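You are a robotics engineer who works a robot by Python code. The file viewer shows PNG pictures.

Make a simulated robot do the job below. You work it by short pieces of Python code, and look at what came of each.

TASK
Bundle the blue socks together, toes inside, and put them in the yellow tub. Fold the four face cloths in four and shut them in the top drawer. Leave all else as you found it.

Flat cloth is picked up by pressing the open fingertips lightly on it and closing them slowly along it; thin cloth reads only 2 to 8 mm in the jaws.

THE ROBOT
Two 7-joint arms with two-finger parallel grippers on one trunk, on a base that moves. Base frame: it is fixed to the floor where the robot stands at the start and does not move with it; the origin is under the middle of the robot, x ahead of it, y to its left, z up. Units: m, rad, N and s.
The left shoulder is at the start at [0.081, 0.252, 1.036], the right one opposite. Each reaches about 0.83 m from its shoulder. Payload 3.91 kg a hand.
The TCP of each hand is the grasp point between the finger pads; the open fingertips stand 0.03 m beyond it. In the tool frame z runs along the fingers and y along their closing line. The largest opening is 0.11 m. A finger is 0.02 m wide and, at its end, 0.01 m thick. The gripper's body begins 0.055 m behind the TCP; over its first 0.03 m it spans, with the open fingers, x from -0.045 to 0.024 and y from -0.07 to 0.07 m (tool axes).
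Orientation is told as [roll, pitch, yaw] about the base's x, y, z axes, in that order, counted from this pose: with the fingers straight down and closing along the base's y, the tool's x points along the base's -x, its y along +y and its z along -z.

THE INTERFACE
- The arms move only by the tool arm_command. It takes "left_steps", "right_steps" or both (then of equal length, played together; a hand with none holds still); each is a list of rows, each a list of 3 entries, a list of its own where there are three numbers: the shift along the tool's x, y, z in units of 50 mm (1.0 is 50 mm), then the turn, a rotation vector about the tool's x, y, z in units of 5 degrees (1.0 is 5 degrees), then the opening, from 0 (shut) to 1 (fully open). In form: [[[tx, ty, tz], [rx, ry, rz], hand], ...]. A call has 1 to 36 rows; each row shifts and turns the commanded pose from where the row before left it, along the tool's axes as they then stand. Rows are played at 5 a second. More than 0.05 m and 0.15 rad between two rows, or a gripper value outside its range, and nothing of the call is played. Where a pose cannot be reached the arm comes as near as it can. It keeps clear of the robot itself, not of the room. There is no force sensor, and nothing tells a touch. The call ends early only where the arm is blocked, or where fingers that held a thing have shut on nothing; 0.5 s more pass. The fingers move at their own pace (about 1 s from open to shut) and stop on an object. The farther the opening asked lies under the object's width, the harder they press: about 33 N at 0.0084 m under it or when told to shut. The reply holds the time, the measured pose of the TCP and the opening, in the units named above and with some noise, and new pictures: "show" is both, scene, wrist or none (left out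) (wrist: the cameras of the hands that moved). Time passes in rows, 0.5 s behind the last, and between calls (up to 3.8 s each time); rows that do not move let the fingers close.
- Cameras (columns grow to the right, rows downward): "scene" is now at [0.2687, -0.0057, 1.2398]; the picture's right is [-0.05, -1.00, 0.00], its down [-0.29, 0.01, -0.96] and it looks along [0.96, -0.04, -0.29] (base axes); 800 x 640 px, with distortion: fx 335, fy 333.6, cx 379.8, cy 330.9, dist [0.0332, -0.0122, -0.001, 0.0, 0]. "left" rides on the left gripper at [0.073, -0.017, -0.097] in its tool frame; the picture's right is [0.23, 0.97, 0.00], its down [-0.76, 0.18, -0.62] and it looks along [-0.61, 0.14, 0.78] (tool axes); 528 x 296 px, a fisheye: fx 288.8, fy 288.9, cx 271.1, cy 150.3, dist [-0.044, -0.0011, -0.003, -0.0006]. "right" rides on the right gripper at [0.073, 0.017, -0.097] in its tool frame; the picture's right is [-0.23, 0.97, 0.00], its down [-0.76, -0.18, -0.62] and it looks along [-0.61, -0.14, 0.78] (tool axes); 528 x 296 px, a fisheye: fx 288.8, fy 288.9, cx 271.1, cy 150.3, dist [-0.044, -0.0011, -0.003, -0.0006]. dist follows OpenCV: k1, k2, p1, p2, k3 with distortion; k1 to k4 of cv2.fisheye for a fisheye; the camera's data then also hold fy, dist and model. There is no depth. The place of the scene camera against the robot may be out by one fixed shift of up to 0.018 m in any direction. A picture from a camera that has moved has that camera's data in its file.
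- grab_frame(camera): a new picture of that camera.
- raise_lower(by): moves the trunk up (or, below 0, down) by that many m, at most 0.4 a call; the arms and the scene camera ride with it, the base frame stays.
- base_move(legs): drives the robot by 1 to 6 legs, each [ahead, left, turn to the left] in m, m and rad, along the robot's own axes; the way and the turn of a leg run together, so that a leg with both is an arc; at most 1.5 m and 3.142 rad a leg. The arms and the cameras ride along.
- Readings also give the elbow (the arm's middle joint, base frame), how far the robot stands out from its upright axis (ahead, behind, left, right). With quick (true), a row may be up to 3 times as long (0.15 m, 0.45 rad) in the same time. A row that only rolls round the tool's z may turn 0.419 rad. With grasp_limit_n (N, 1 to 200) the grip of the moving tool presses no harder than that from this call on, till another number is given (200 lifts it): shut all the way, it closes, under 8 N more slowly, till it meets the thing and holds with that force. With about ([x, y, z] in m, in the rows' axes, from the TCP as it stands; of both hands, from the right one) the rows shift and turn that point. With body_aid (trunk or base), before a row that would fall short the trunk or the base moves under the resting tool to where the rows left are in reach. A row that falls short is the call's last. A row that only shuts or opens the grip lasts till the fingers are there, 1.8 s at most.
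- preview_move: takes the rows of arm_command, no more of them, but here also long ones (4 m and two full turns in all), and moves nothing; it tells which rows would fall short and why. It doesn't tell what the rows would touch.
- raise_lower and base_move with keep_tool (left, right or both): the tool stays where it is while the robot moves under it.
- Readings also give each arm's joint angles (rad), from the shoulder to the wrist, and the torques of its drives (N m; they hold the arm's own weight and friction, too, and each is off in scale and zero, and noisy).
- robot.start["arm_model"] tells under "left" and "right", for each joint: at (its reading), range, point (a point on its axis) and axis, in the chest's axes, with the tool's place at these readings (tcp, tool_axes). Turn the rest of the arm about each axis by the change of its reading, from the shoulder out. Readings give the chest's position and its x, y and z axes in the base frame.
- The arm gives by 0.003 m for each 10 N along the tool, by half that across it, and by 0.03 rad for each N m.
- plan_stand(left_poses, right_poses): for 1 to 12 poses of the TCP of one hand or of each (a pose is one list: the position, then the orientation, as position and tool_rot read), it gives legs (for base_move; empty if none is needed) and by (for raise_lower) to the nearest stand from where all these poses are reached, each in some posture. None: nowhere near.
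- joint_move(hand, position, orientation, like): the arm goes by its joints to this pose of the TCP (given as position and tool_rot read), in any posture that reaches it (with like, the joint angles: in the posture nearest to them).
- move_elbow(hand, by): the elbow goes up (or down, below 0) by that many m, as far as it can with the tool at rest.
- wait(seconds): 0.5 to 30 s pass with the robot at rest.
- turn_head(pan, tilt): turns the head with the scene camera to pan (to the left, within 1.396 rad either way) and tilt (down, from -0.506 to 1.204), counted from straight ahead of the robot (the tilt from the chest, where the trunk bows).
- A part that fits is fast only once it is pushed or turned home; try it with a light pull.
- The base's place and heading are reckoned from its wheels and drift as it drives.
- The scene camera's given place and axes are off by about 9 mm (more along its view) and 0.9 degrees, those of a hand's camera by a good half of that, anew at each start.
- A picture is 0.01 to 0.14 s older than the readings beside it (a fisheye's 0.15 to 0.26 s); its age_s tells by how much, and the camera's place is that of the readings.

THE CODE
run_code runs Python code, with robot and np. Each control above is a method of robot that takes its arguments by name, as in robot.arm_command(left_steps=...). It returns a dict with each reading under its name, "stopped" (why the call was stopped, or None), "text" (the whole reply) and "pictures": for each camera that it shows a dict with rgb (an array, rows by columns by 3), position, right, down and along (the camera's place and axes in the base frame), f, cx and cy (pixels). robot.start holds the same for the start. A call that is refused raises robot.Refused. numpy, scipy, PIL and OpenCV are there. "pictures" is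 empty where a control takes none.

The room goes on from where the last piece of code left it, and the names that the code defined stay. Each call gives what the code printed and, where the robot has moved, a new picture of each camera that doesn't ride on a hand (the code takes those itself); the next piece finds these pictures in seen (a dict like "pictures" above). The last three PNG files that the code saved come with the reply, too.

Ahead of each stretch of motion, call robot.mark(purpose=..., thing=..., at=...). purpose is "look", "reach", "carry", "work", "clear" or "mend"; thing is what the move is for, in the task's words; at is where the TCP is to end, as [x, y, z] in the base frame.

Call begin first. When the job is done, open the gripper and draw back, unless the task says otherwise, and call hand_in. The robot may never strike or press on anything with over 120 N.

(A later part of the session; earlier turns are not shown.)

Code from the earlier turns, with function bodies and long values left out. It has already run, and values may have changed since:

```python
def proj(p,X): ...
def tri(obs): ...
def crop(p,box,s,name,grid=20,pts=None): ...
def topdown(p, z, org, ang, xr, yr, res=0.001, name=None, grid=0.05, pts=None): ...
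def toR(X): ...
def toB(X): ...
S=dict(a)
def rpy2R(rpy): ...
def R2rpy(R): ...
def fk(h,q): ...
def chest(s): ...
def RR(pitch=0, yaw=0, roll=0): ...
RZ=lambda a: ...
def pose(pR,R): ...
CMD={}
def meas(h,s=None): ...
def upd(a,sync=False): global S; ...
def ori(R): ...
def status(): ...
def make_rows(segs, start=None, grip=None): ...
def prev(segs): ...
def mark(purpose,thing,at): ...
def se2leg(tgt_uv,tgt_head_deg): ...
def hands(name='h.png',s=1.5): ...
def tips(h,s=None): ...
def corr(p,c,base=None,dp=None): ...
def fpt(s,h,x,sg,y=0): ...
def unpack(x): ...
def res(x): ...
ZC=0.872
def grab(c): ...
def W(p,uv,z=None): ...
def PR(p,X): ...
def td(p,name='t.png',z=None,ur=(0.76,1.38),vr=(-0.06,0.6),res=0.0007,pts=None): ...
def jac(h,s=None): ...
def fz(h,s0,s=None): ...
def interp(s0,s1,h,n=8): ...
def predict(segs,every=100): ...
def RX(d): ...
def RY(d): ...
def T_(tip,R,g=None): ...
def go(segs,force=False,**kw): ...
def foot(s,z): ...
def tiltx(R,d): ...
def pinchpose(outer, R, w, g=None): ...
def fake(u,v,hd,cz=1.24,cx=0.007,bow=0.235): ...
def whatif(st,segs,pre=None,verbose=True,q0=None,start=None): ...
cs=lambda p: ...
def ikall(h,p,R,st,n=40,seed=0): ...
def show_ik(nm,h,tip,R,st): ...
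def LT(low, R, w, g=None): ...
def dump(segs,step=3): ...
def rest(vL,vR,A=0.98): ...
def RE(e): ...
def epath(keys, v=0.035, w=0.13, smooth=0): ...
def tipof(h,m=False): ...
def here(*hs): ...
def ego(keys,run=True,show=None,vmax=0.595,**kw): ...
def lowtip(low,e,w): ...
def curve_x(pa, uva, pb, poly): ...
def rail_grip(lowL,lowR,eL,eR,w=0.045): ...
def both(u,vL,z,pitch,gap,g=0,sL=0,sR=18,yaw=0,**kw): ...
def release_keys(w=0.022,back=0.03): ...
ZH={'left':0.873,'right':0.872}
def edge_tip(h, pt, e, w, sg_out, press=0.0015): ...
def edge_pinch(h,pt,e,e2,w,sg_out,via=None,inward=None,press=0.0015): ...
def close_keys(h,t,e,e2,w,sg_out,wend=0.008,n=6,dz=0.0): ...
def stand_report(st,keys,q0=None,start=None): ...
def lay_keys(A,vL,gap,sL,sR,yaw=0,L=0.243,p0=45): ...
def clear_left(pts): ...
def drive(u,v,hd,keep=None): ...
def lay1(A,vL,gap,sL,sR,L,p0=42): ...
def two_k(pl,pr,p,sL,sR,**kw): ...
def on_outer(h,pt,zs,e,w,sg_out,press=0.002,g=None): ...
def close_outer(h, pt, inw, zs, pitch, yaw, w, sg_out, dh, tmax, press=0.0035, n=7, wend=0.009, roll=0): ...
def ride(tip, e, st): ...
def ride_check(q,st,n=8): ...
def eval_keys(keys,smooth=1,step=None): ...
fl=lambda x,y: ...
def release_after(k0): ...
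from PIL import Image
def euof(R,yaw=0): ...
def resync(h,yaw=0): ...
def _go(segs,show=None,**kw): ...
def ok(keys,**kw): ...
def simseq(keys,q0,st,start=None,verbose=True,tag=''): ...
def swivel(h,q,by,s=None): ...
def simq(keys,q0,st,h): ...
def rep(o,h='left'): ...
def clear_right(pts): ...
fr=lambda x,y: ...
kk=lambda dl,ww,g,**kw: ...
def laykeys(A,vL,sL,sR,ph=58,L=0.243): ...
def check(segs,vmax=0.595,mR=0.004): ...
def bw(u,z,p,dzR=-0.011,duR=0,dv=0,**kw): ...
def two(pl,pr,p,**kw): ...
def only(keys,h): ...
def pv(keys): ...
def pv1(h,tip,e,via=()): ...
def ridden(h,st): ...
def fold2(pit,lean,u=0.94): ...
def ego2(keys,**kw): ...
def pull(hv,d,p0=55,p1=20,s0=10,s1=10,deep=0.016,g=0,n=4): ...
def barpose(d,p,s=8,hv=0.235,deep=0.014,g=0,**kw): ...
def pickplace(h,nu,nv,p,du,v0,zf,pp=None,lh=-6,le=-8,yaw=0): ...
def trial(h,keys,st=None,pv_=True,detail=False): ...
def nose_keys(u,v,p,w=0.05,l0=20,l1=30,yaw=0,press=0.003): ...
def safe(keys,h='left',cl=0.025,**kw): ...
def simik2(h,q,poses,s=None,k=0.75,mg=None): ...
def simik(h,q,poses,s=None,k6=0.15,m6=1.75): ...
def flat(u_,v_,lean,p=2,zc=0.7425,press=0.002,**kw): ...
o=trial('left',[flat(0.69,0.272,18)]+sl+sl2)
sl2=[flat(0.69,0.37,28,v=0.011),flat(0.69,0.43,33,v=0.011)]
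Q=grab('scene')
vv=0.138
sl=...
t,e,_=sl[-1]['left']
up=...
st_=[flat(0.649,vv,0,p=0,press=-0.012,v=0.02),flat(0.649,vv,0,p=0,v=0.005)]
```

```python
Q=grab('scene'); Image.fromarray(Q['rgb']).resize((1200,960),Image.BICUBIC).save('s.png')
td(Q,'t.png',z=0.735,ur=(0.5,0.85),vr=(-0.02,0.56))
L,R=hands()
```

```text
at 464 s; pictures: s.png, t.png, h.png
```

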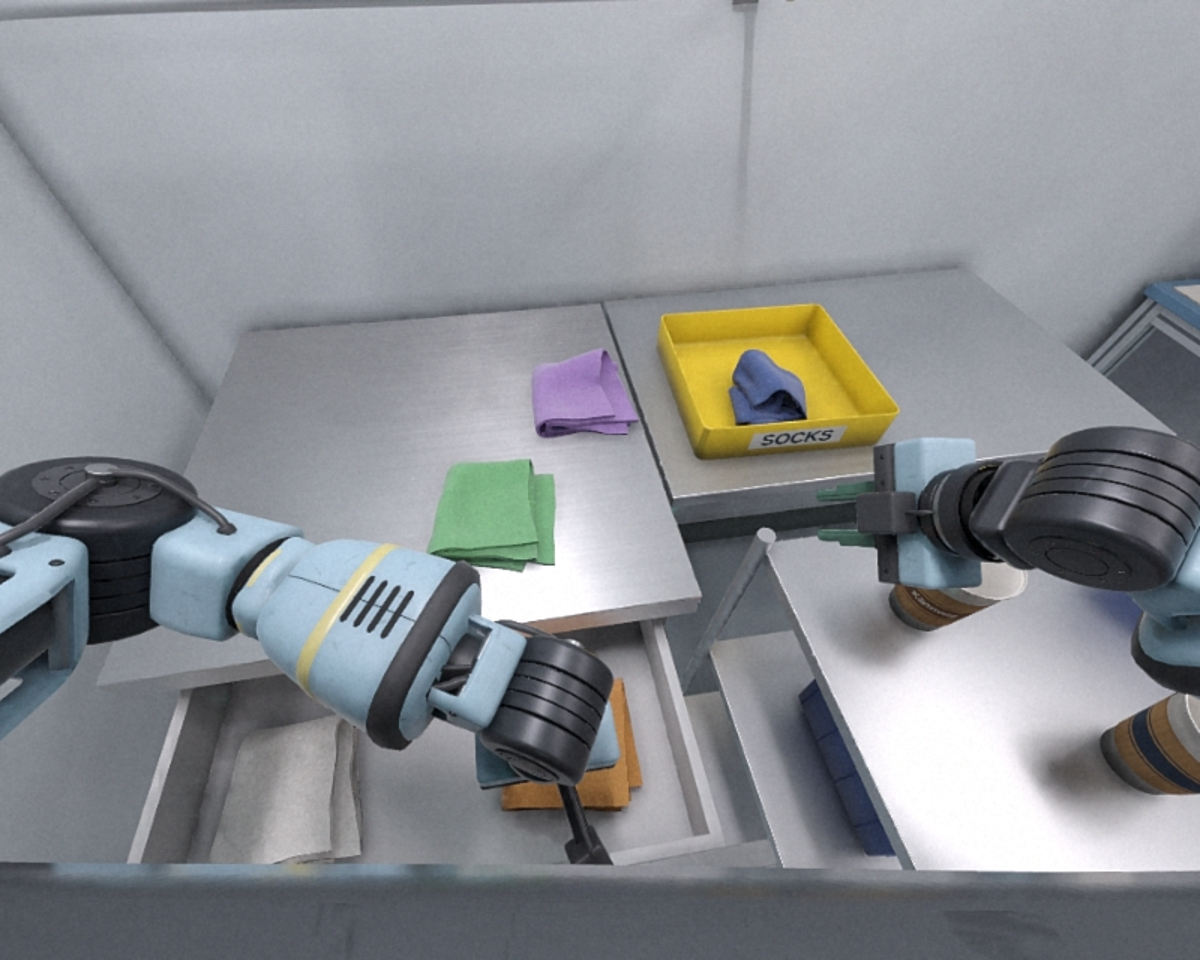

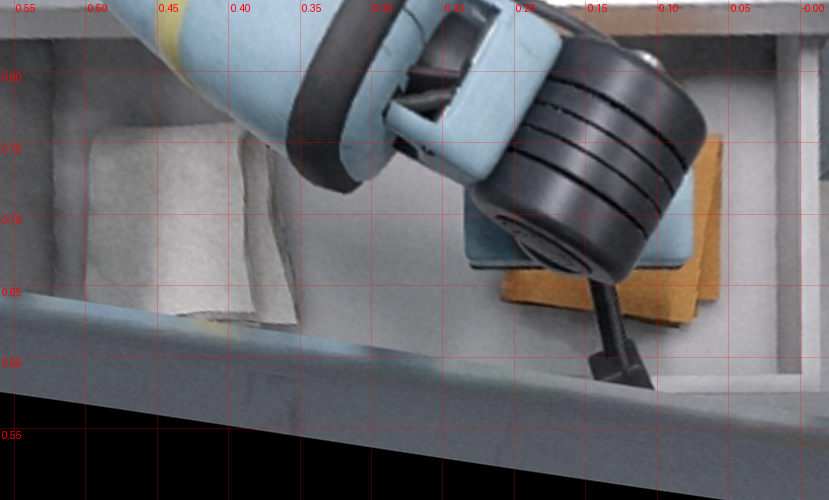

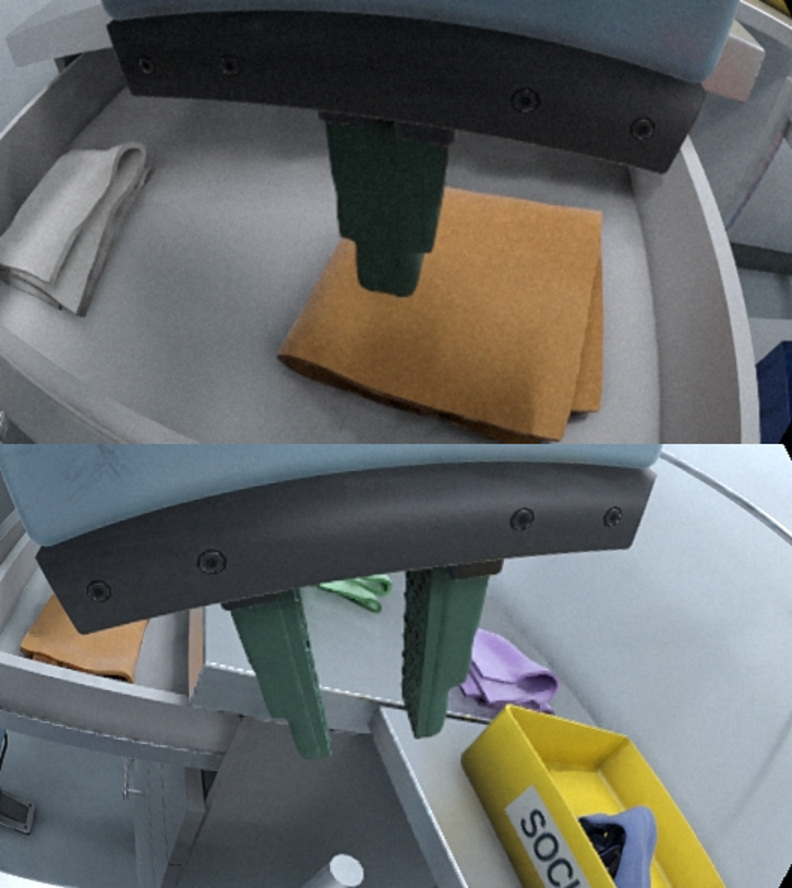

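```python
vv=0.138
k1=[flat(0.649,vv,0,p=0,press=-0.012), flat(0.649,vv,0,p=0,v=0.02)]
kS=[flat(0.69,vv,0,p=10,v=0.02),flat(0.72,vv,0,p=18,v=0.02),flat(0.752,vv,0,p=28,v=0.02),flat(0.79,vv,0,p=40,v=0.02)]
tt=np.array(kS[-1]['left'][0])
kU=[dict(left=(tt+np.array([-0.02,0,0.022]),(38,0,0,0),0)),dict(left=([0.735,0.145,0.82],(22,0,0,0),0)),dict(left=([0.74,0.17,0.91],(12,0,0,0),0))]
for k in k1+kS+kU: print(np.round(k['left'][0],4),k['left'][1])
print(safe(k1+kS+kU,smooth=0))
```

```text
[0.649  0.138  0.7545] (0, 0, 0, 0)
[0.649  0.138  0.7405] (0, 0, 0, 0)
[0.69   0.138  0.7421] (10, 0, 0, 0)
[0.72   0.138  0.7433] (18, 0, 0, 0)
[0.752  0.138  0.7447] (28, 0, 0, 0)
[0.79   0.138  0.7463] (40, 0, 0, 0)
[0.77   0.138  0.7683] (38, 0, 0, 0)
[0.735 0.145 0.82 ] (22, 0, 0, 0)
[0.74 0.17 0.91] (12, 0, 0, 0)
19 clear 0.058 end [0.81 0.46 1.15] v[0.38 0.46] zmin 1.05 q2[0.09 0.34] q4[1.74 2.20] q6[-1.62 -1.34] err 0.0000
19 rows: every row is in reach
True
at 464 s; pictures: scene
```

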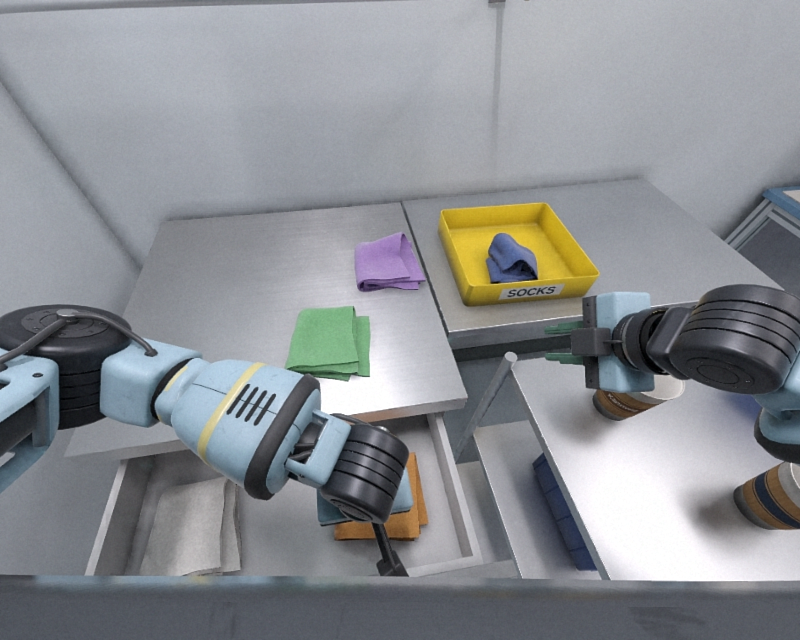

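```python
mark('work','orange face cloth',[0.79,vv,0.77])
a=ego(k1+kS[:2],smooth=0); print(a['stopped']); status()
L,R=hands()
```

```text
None
t 465.7 base [0.4212 0.1765] head -8.7 chest [0.4258 0.1749 1.2394] bow 0.24 out [0.46, 0.28, 0.34, 0.62] trunk [-0.487, 0.027]
left [0.7116 0.1371 0.7731] fing [ 0.31 -0.01 -0.95] close [ 0.  1. -0.] w 0.0 elb [0.77   0.4032 1.0621] q [ 1.3   0.16 -2.02  1.85  0.64 -1.42  2.13] cmd-meas [-0.0009  0.0009 -0.0013]
right [ 0.799  -0.1507  0.9784] fing [ 0.59  0.12 -0.8 ] close [-0.81  0.12 -0.57] w 0.0278 elb [ 0.4552 -0.3721  1.0861] q [ 0.66  1.08 -0.63  2.31  0.77 -1.22 -0.66] cmd-meas [ 0.0003  0.     -0.0002]
at 466 s; pictures: scene, h.png
```

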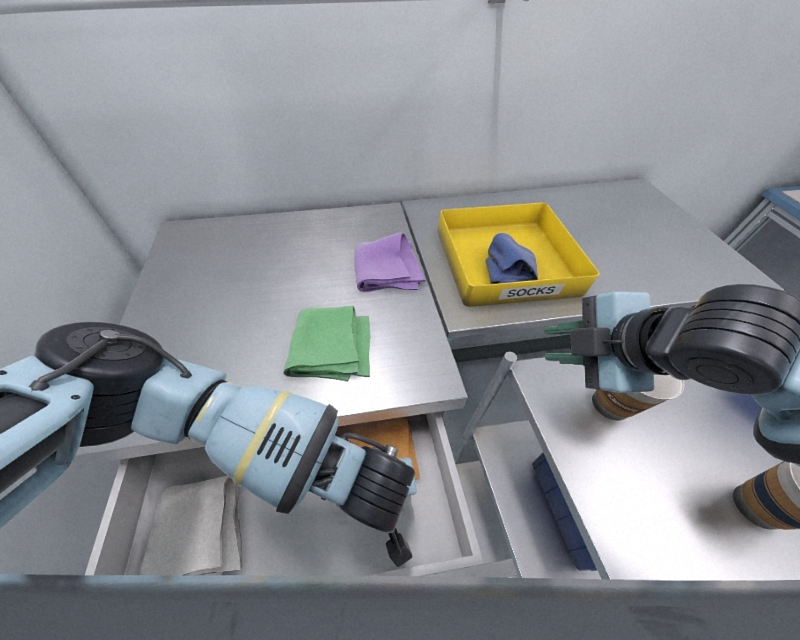

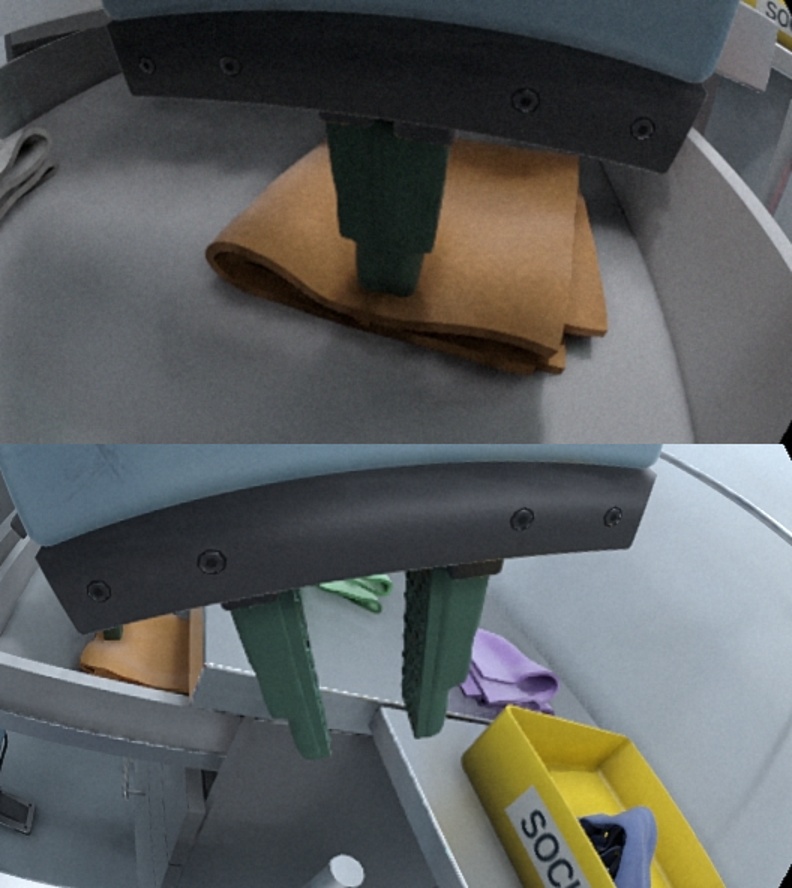

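```python
Q=grab('scene'); td(Q,'t.png',ur=(0.78,1.25),vr=(-0.06,0.36),res=0.0005)
print(ZH,ZC)
```

```text
{'left': 0.873, 'right': 0.872} 0.872
at 466 s; pictures: t.png
```

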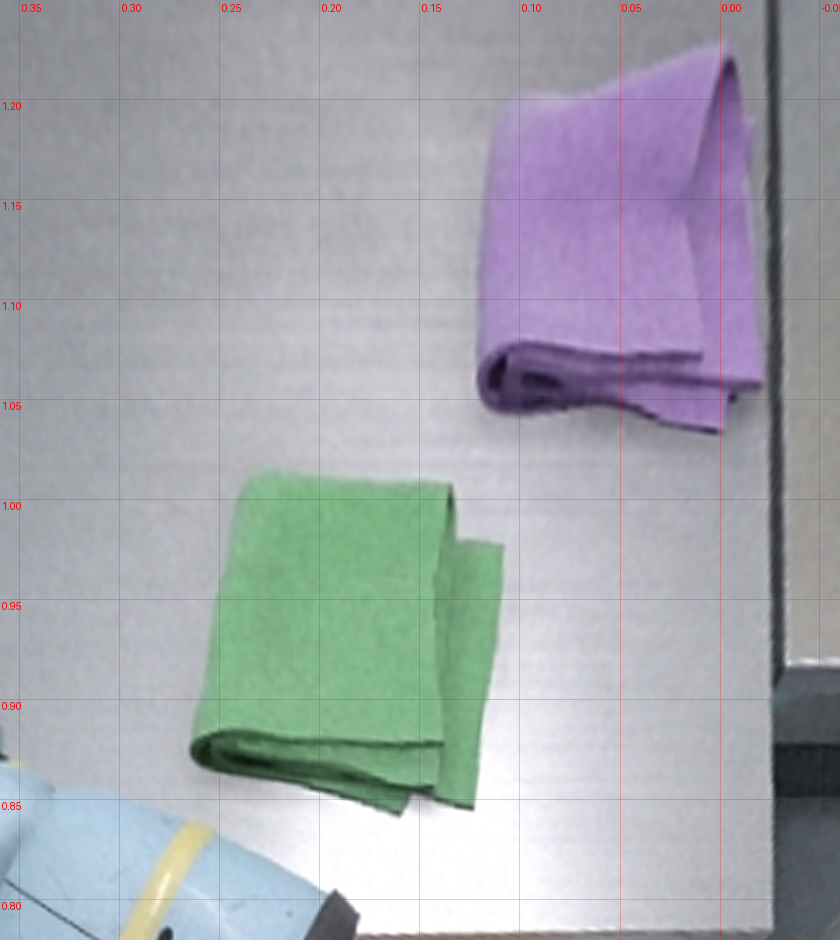

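```python
print(safe(kS[2:],smooth=0))
a=ego(kS[2:],smooth=0); print(a['stopped']); status()
L,R=hands()
```

```text
4 clear 0.059 end [0.77 0.38 1.06] v[0.38 0.40] zmin 1.06 q2[0.09 0.14] q4[1.74 1.84] q6[-1.54 -1.46] err 0.0000
4 rows: every row is in reach
True
None
t 467.0 base [0.4212 0.1766] head -8.7 chest [0.4264 0.1751 1.2388] bow 0.24 out [0.46, 0.28, 0.33, 0.62] trunk [-0.487, 0.027]
left [0.7714 0.1368 0.7713] fing [ 0.64 -0.01 -0.76] close [ 0.  1. -0.] w 0.0 elb [0.7679 0.3845 1.061 ] q [ 1.31  0.1  -2.14  1.75  0.32 -1.55  2.24] cmd-meas [-0.0007  0.0012 -0.002 ]
right [ 0.7989 -0.1507  0.9785] fing [ 0.59  0.12 -0.8 ] close [-0.81  0.12 -0.57] w 0.0278 elb [ 0.4554 -0.3732  1.0859] q [ 0.66  1.08 -0.63  2.31  0.77 -1.22 -0.66] cmd-meas [ 0.0004  0.     -0.0003]
at 467 s; pictures: scene, h.png
```

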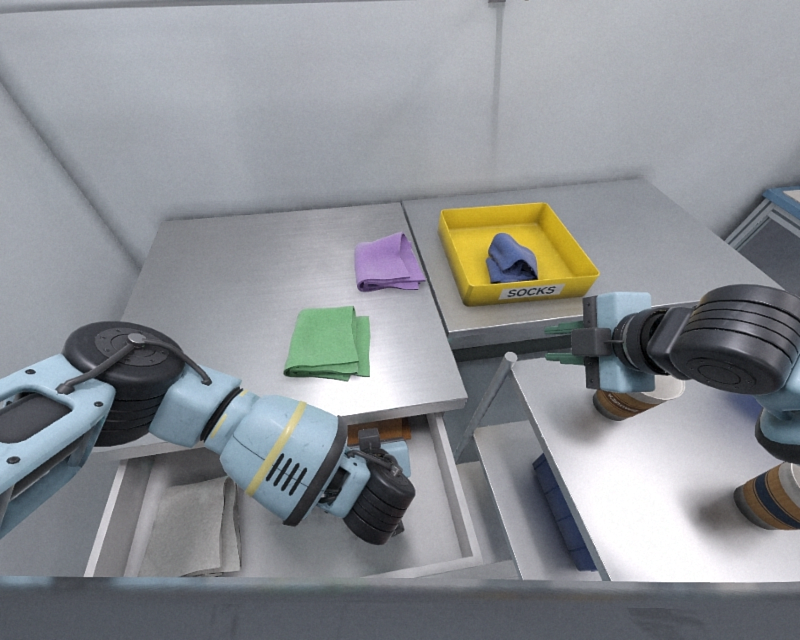

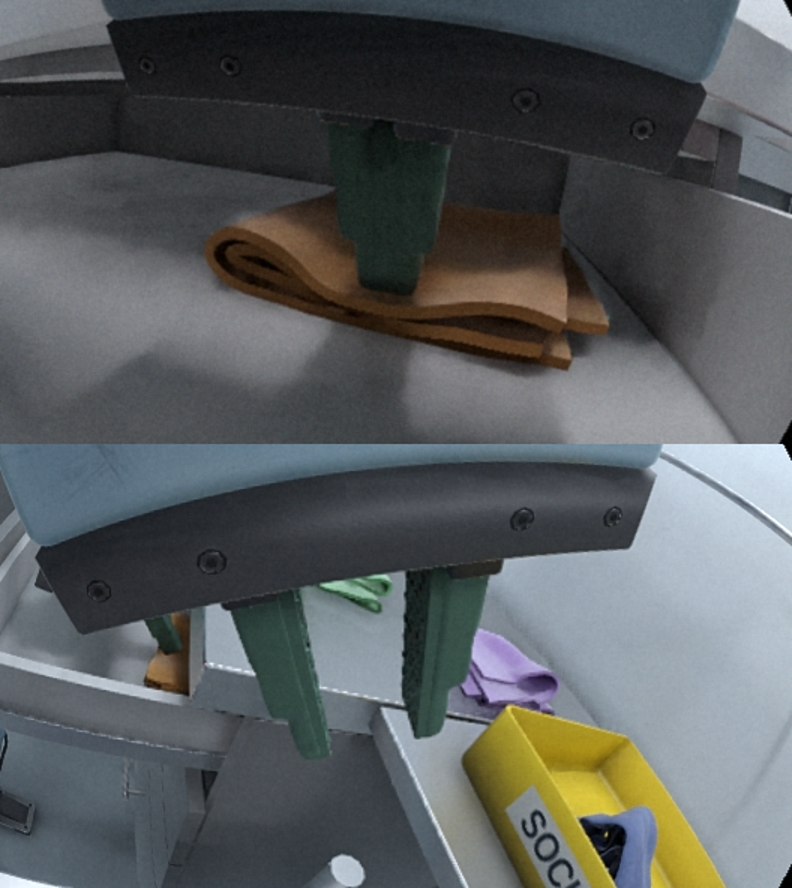

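```python
k0,ck=nose_keys(0.925,0.256,10,w=0.062,l0=16.5,l1=34,yaw=-8)
t0=np.array(k0['left'][0]); e0=k0['left'][1]; g0=k0['left'][2]; print(t0,e0,g0); print(ck[-1])
kU=[dict(left=(tt+np.array([-0.02,0,0.022]),(38,0,0,0),0)),dict(left=([0.735,0.145,0.82],(22,0,0,0),0.05)),dict(left=([0.74,0.165,0.91],(14,-2,0,-4),0.25)),
    dict(left=([0.83,0.205,0.945],(11,-6,0,-11),0.45)),dict(left=(t0+np.array([-0.004,0,0.04]),e0,g0))]
print(safe(kU,smooth=1))
print(safe(kU+[k0]+ck,smooth=0))
```

```text
[0.9193 0.2308 0.8819] (10, -8, 0, -16.5) 0.5636363636363636
{'left': (array([0.9154, 0.208 , 0.8862]), (np.float64(10.0), np.float64(-8.0), np.float64(0.0), np.float64(-34.0)), 0.0), 'n': 3}
13 clear 0.037 end [0.77 0.58 1.18] v[0.39 0.58] zmin 1.07 q2[0.11 0.74] q4[1.84 2.23] q6[-1.61 -1.10] err 0.0000
13 rows: every row is in reach
True
25 clear 0.024 end [0.75 0.6  1.14] v[0.39 0.60] zmin 1.07 q2[0.10 0.78] q4[1.74 2.24] q6[-1.62 -0.80] err 0.0000
False
at 467 s; pictures: scene
```

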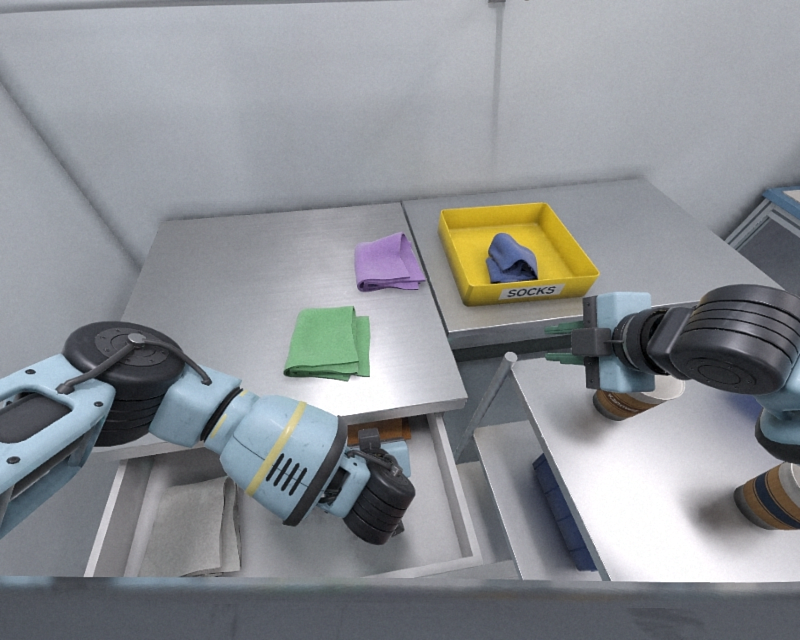

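```python
def plan_green(p,yaw,l0,l1,w=0.062):
    k0,ck=nose_keys(0.925,0.256,p,w=w,l0=l0,l1=l1,yaw=yaw)
    t0=np.array(k0['left'][0]); e0=k0['left'][1]; g0=k0['left'][2]
    kU=[dict(left=(tt+np.array([-0.02,0,0.022]),(38,0,0,0),0)),dict(left=([0.735,0.145,0.82],(22,0,0,0),0.05)),dict(left=([0.74,0.165,0.91],(12,0,0,-3),0.25)),
        dict(left=([0.83,0.2,0.94],(p+3,yaw*0.7,0,-l0*0.6),0.45)),dict(left=(t0+np.array([-0.004,0,0.04]),e0,g0))]
    return kU,k0,ck
for p,yaw,l0,l1 in [(10,-8,14,28),(4,-8,14,28),(0,-8,14,28),(-5,-8,14,30),(4,0,14,28),(0,-8,16.5,34),(18,-8,14,28)]:
    kU,k0,ck=plan_green(p,yaw,l0,l1); sg=ego(kU+[k0]+ck,run=False,smooth=0); rows,traj=make_rows(sg); o=simik('left',S['left_joint angles'],traj['left'][1:]); print((p,yaw,l0,l1),rep(o,'left'))
```

```text
(10, -8, 14, 28) clear 0.031 end [0.76 0.58 1.14] v[0.39 0.58] zmin 1.07 q2[0.10 0.74] q4[1.76 2.21] q6[-1.62 -0.88] err 0.0000
(4, -8, 14, 28) clear 0.037 end [0.76 0.57 1.13] v[0.39 0.57] zmin 1.07 q2[0.10 0.71] q4[1.67 2.21] q6[-1.62 -0.98] err 0.0000
(0, -8, 14, 28) clear 0.041 end [0.77 0.57 1.13] v[0.39 0.57] zmin 1.07 q2[0.10 0.68] q4[1.61 2.21] q6[-1.62 -1.04] err 0.0000
(-5, -8, 14, 30) clear 0.045 end [0.77 0.56 1.12] v[0.39 0.56] zmin 1.07 q2[0.10 0.65] q4[1.52 2.21] q6[-1.62 -1.10] err 0.0001
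(4, 0, 14, 28) clear 0.036 end [0.76 0.58 1.13] v[0.39 0.58] zmin 1.07 q2[0.10 0.71] q4[1.69 2.21] q6[-1.62 -0.95] err 0.0000
(0, -8, 16.5, 34) clear 0.034 end [0.76 0.58 1.12] v[0.39 0.58] zmin 1.07 q2[0.10 0.71] q4[1.60 2.21] q6[-1.62 -0.98] err 0.0000
(18, -8, 14, 28) clear 0.026 end [0.76 0.59 1.15] v[0.39 0.60] zmin 1.07 q2[0.10 0.78] q4[1.85 2.23] q6[-1.62 -0.76] err 0.0000
at 467 s; pictures: none, as the robot has not moved
```

```python
kU,k0,ck=plan_green(2,-8,16,32)
print(safe(kU+[k0]+ck,smooth=0))
assert safe(kU,smooth=1)
mark('reach','green face cloth',np.array(k0['left'][0])+[0,0,0.03])
a=ego(kU,smooth=1); print(a['stopped']); status()
L,R=hands(); Q=grab('scene')
td(L,'t.png',ur=(0.8,1.05),vr=(0.05,0.35),res=0.0004)
```

```text
25 clear 0.034 end [0.76 0.58 1.13] v[0.39 0.58] zmin 1.07 q2[0.10 0.72] q4[1.63 2.21] q6[-1.62 -0.97] err 0.0000
25 rows: every row is in reach
True
13 clear 0.045 end [0.78 0.56 1.17] v[0.39 0.56] zmin 1.07 q2[0.11 0.68] q4[1.72 2.20] q6[-1.61 -1.21] err 0.0000
13 rows: every row is in reach
None
t 470.1 base [0.4212 0.1766] head -8.7 chest [0.4269 0.1752 1.239 ] bow 0.24 out [0.53, 0.28, 0.51, 0.62] trunk [-0.487, 0.027]
left [0.9177 0.2396 0.9494] fing [-0.   -0.28 -0.96] close [ 0.14  0.95 -0.28] w 0.0622 elb [0.7783 0.5661 1.168 ] q [ 1.57  0.69 -1.54  1.72  1.48 -1.21  1.02] cmd-meas [-0.001  -0.0007 -0.0001]
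right [ 0.7994 -0.1506  0.9785] fing [ 0.59  0.12 -0.8 ] close [-0.81  0.12 -0.57] w 0.0278 elb [ 0.4552 -0.3722  1.0861] q [ 0.66  1.08 -0.63  2.31  0.77 -1.22 -0.66] cmd-meas [-0.0001 -0.     -0.0003]
at 470 s; pictures: scene, h.png, t.png
```

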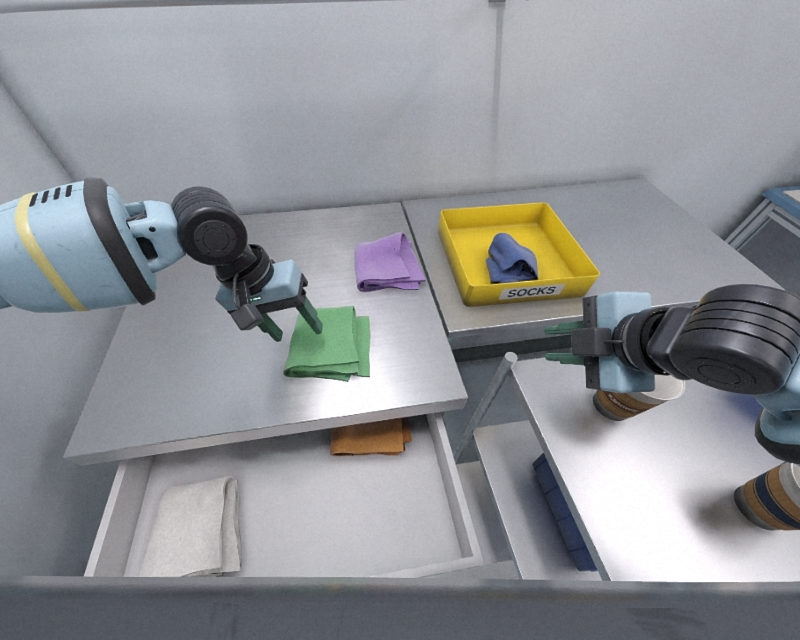

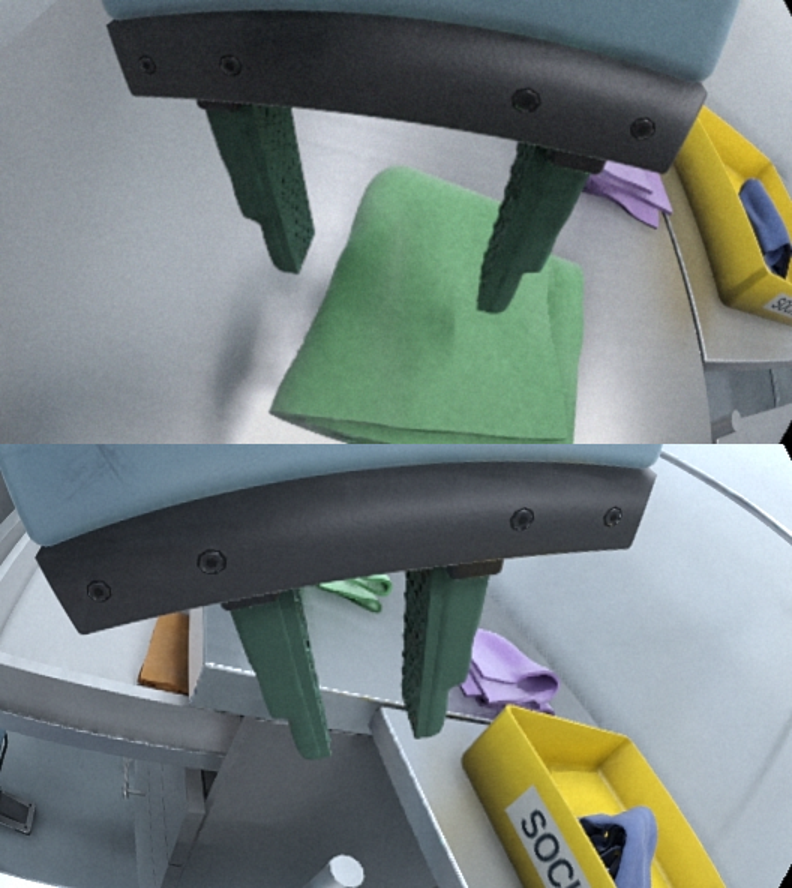

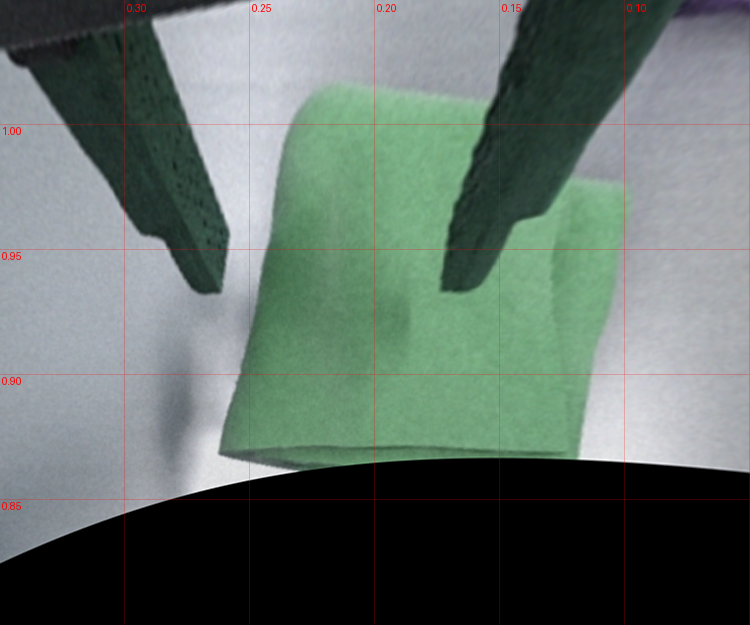

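```python
k0,ck=nose_keys(0.928,0.253,2,w=0.062,l0=16,l1=32,yaw=-9)
te=np.array(ck[-1]['left'][0]); ee=ck[-1]['left'][1]
kL=[dict(left=(te+np.array([0,-0.004,0.035]),(2,-8,0,-26),0),v=0.02),dict(left=(te+np.array([-0.004,-0.014,0.07]),(2,-6,0,-18),0),v=0.025)]
ks=[dict(k0,v=0.02)]+ck+kL
assert safe(ks,smooth=0)
a=ego([dict(k0,v=0.02)]+ck,smooth=0); print(a['stopped']); status()
L,R=hands()
```

```text
17 clear 0.037 end [0.79 0.54 1.18] v[0.54 0.57] zmin 1.13 q2[0.61 0.71] q4[1.62 1.71] q6[-1.23 -0.97] err 0.0000
17 rows: every row is in reach
None
t 473.0 base [0.4212 0.1766] head -8.7 chest [0.4265 0.1751 1.2391] bow 0.24 out [0.54, 0.28, 0.52, 0.62] trunk [-0.487, 0.027]
left [0.9221 0.221  0.9107] fing [-0.05 -0.53 -0.85] close [ 0.15  0.84 -0.53] w 0.0103 elb [0.7625 0.5722 1.1279] q [ 1.4   0.7  -1.47  1.61  1.62 -0.98  0.77] cmd-meas [-0.0012 -0.0002 -0.0005]
right [ 0.7991 -0.1507  0.9784] fing [ 0.59  0.12 -0.8 ] close [-0.81  0.12 -0.57] w 0.0278 elb [ 0.4552 -0.3722  1.0861] q [ 0.66  1.08 -0.63  2.31  0.77 -1.22 -0.66] cmd-meas [ 0.0002  0.0001 -0.0002]
at 473 s; pictures: scene, h.png
```

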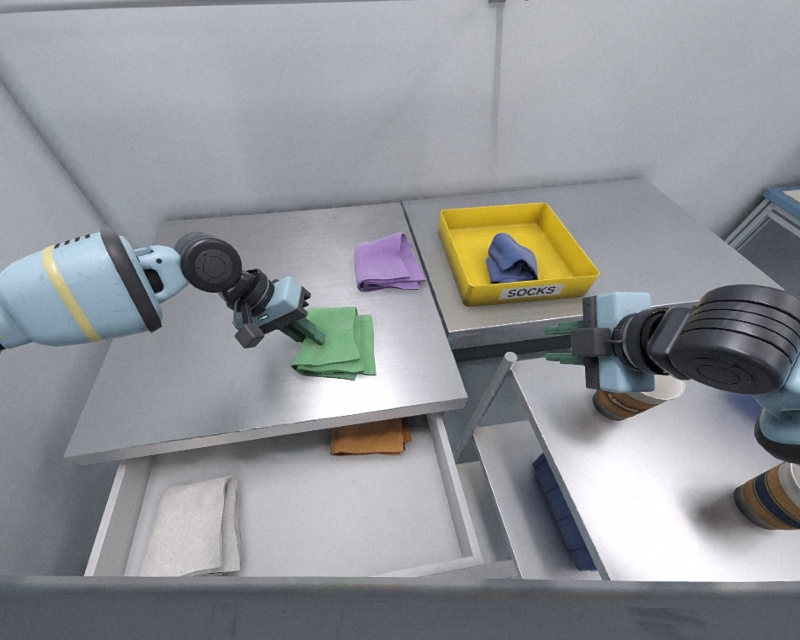

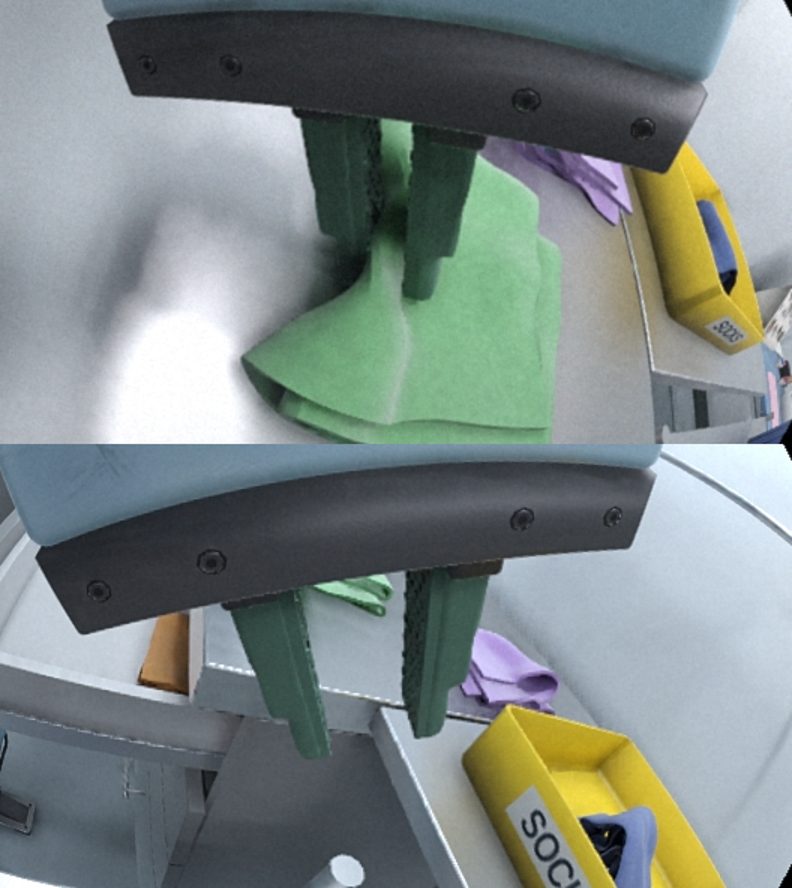

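```python
def K(t,e,g=0,**kw): return dict(left=(np.array(t,float),tuple(e),g),**kw)
def carryG(vc=0.18,pp=0):
    return kL+[K([0.90,0.175,0.995],(0,-3,0,-10)),K([0.85,0.17,1.015],(-3,0,0,-4)),K([0.75,vc-0.015,1.012],(-5,0,0,0)),K([0.695,vc,0.975],(pp-3,0,0,0)),K([0.685,0.2,0.89],(pp,0,0,0))]
layG=[K([0.685,0.205,0.845],(0,0,0,-3),v=0.025),K([0.685,0.225,0.812],(0,0,0,-8),v=0.02),K([0.685,0.255,0.78],(0,0,0,-12),v=0.02),K([0.685,0.29,0.752],(0,0,0,-12),v=0.02)]
for vc in(0.16,0.19):
    sg=ego(carryG(vc)+layG,run=False,smooth=1); rows,traj=make_rows(sg); o=simik('left',S['left_joint angles'],traj['left'][1:]); print(vc,rep(o,'left'))
print(safe(carryG(0.18)+layG,smooth=1))
```

```text
0.16 clear 0.016 end [0.73 0.6  1.11] v[0.45 0.60] zmin 1.11 q2[0.33 0.80] q4[1.65 2.27] q6[-1.55 -0.96] err 0.0000
0.19 clear 0.015 end [0.73 0.61 1.11] v[0.48 0.61] zmin 1.11 q2[0.42 0.80] q4[1.65 2.29] q6[-1.55 -0.96] err 0.0000
26 clear 0.015 end [0.73 0.61 1.11] v[0.47 0.61] zmin 1.11 q2[0.39 0.80] q4[1.65 2.28] q6[-1.55 -0.96] err 0.0000
False
at 473 s; pictures: none, as the robot has not moved
```

```python
def layG_(p,l,ve=0.29,u=0.685):
    return [K([u,0.205,0.845],(p,0,0,l*0.2),v=0.025),K([u,0.225,0.812],(p,0,0,l*0.6),v=0.02),K([u,0.255,0.78],(p,0,0,l),v=0.02),K([u,ve,0.752],(p,0,0,l),v=0.02)]
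for p,l in[(0,-6),(0,0),(-8,-12),(-8,-6),(-12,-8),(6,-6)]:
    sg=ego(carryG(0.18,p)+layG_(p,l),run=False,smooth=1); rows,traj=make_rows(sg); o=simik('left',S['left_joint angles'],traj['left'][1:]); print(p,l,rep(o,'left'))
```

```text
0 -6 clear 0.029 end [0.75 0.58 1.11] v[0.47 0.58] zmin 1.11 q2[0.39 0.72] q4[1.65 2.28] q6[-1.55 -1.03] err 0.0000
0 0 clear 0.040 end [0.76 0.56 1.11] v[0.47 0.57] zmin 1.11 q2[0.39 0.69] q4[1.65 2.28] q6[-1.55 -1.03] err 0.0000
-8 -12 clear 0.012 end [0.73 0.61 1.11] v[0.47 0.61] zmin 1.11 q2[0.40 0.82] q4[1.65 2.20] q6[-1.55 -0.94] err 0.0000
-8 -6 clear 0.025 end [0.74 0.59 1.1 ] v[0.47 0.59] zmin 1.10 q2[0.40 0.74] q4[1.65 2.20] q6[-1.55 -1.03] err 0.0000
-12 -8 clear 0.019 end [0.73 0.6  1.1 ] v[0.47 0.60] zmin 1.10 q2[0.40 0.77] q4[1.65 2.16] q6[-1.55 -1.02] err 0.0000
6 -6 clear 0.035 end [0.75 0.57 1.11] v[0.46 0.57] zmin 1.11 q2[0.36 0.69] q4[1.65 2.33] q6[-1.55 -1.03] err 0.0000
at 473 s; pictures: none, as the robot has not moved
```

```python
ks=carryG(0.18,4)
assert safe(ks,smooth=1)
mark('carry','green face cloth',[0.685,0.29,0.78])
a=ego(ks,smooth=1); print(a['stopped']); status()
L,R=hands(); Q=grab('scene'); crop(Q,(150,300,500,600),'c.png') if False else None
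Image.fromarray(Q['rgb'][300:600,80:520]).resize((1320,900),Image.BICUBIC).save('c.png')
```

```text
16 clear 0.040 end [0.81 0.47 1.16] v[0.47 0.57] zmin 1.14 q2[0.37 0.69] q4[1.65 2.31] q6[-1.55 -1.03] err 0.0000
16 rows: every row is in reach
None
t 476.7 base [0.4212 0.1766] head -8.7 chest [0.4267 0.1751 1.2389] bow 0.24 out [0.46, 0.28, 0.42, 0.62] trunk [-0.487, 0.027]
left [0.6839 0.1998 0.9195] fing [ 0.07 -0.   -1.  ] close [-0.  1. -0.] w 0.01 elb [0.806  0.4729 1.161 ] q [ 1.6   0.39 -1.86  2.31  1.12 -1.47  2.13] cmd-meas [-0.001   0.0002  0.0004]
right [ 0.7992 -0.1507  0.9786] fing [ 0.59  0.12 -0.8 ] close [-0.81  0.12 -0.57] w 0.0278 elb [ 0.4555 -0.3731  1.0859] q [ 0.66  1.08 -0.63  2.31  0.77 -1.22 -0.66] cmd-meas [ 0.0001  0.     -0.0004]
at 478 s; pictures: scene, h.png, c.png
```

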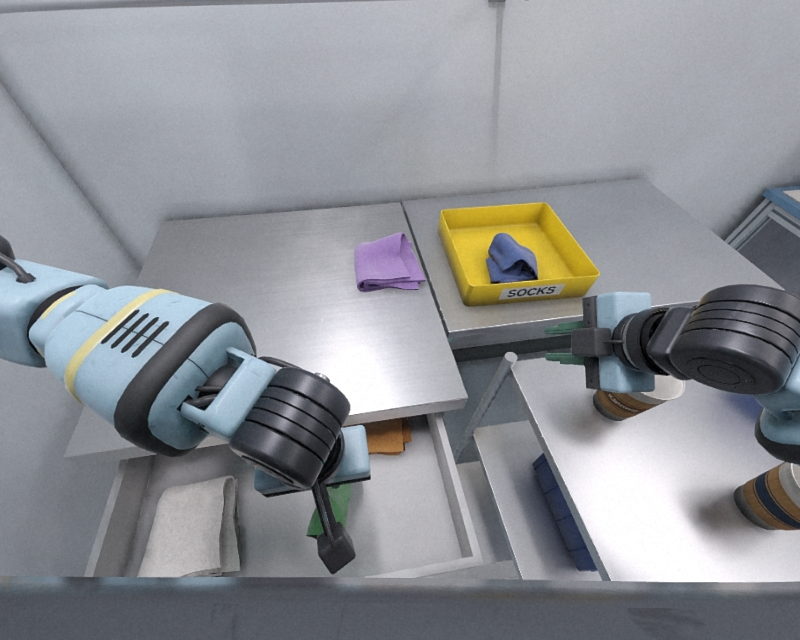

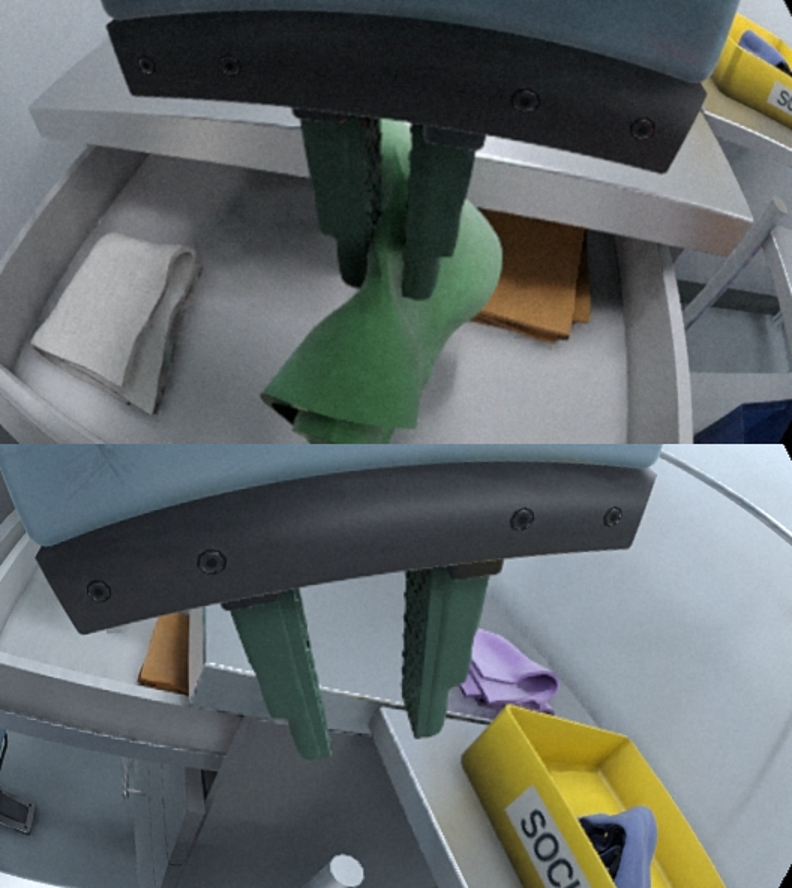

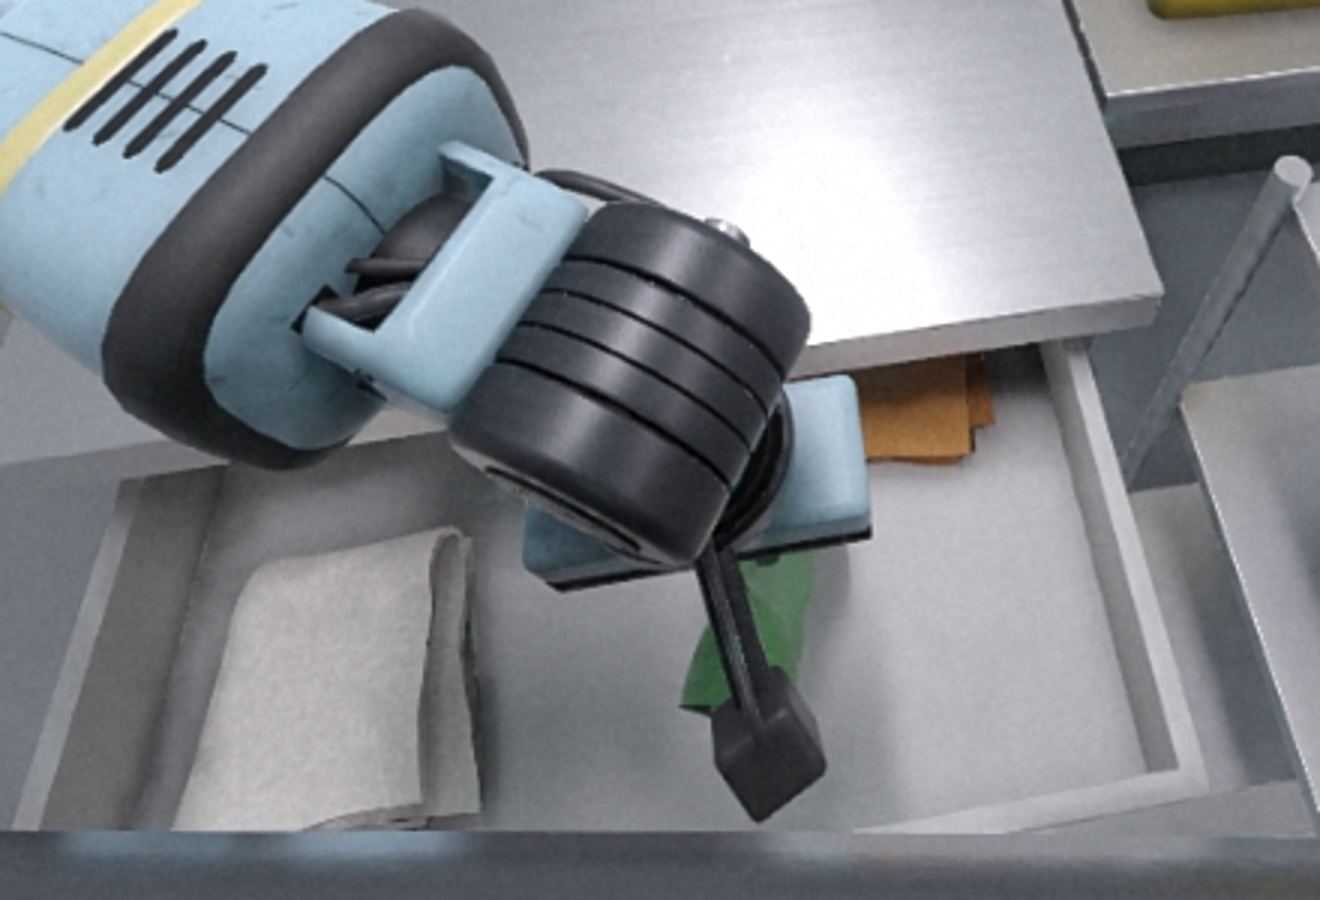

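```python
u=0.683
ks=[K([u,0.188,0.85],(5,0,0,-2),v=0.025),K([u,0.205,0.825],(5,0,0,-4),v=0.02),K([u,0.232,0.798],(5,0,0,-6),v=0.02),K([u,0.26,0.775],(5,0,0,-7),v=0.02)]
kE=[K([u,0.29,0.752],(5,0,0,-7),v=0.02)]
assert safe(ks+kE,smooth=0)
a=ego(ks,smooth=0); print(a['stopped']); status()
L,R=hands(); Q=grab('scene')
Image.fromarray(Q['rgb'][300:600,80:520]).resize((1320,900),Image.BICUBIC).save('c.png')
```

```text
10 clear 0.031 end [0.75 0.58 1.11] v[0.46 0.58] zmin 1.11 q2[0.36 0.71] q4[2.23 2.28] q6[-1.45 -1.10] err 0.0000
10 rows: every row is in reach
None
t 481.0 base [0.4211 0.1765] head -8.7 chest [0.4266 0.1752 1.239 ] bow 0.24 out [0.46, 0.28, 0.5, 0.62] trunk [-0.487, 0.027]
left [0.6817 0.2637 0.8043] fing [ 0.09 -0.12 -0.99] close [ 0.01  0.99 -0.12] w 0.01 elb [0.7659 0.5533 1.1111] q [ 1.42  0.62 -2.11  2.25  0.66 -1.17  2.06] cmd-meas [-0.0013 -0.      0.0004]
right [ 0.7992 -0.1506  0.9786] fing [ 0.59  0.12 -0.8 ] close [-0.81  0.12 -0.57] w 0.0278 elb [ 0.4552 -0.3721  1.086 ] q [ 0.66  1.08 -0.63  2.31  0.77 -1.22 -0.66] cmd-meas [ 0.0001 -0.0001 -0.0004]
at 481 s; pictures: scene, h.png, c.png
```

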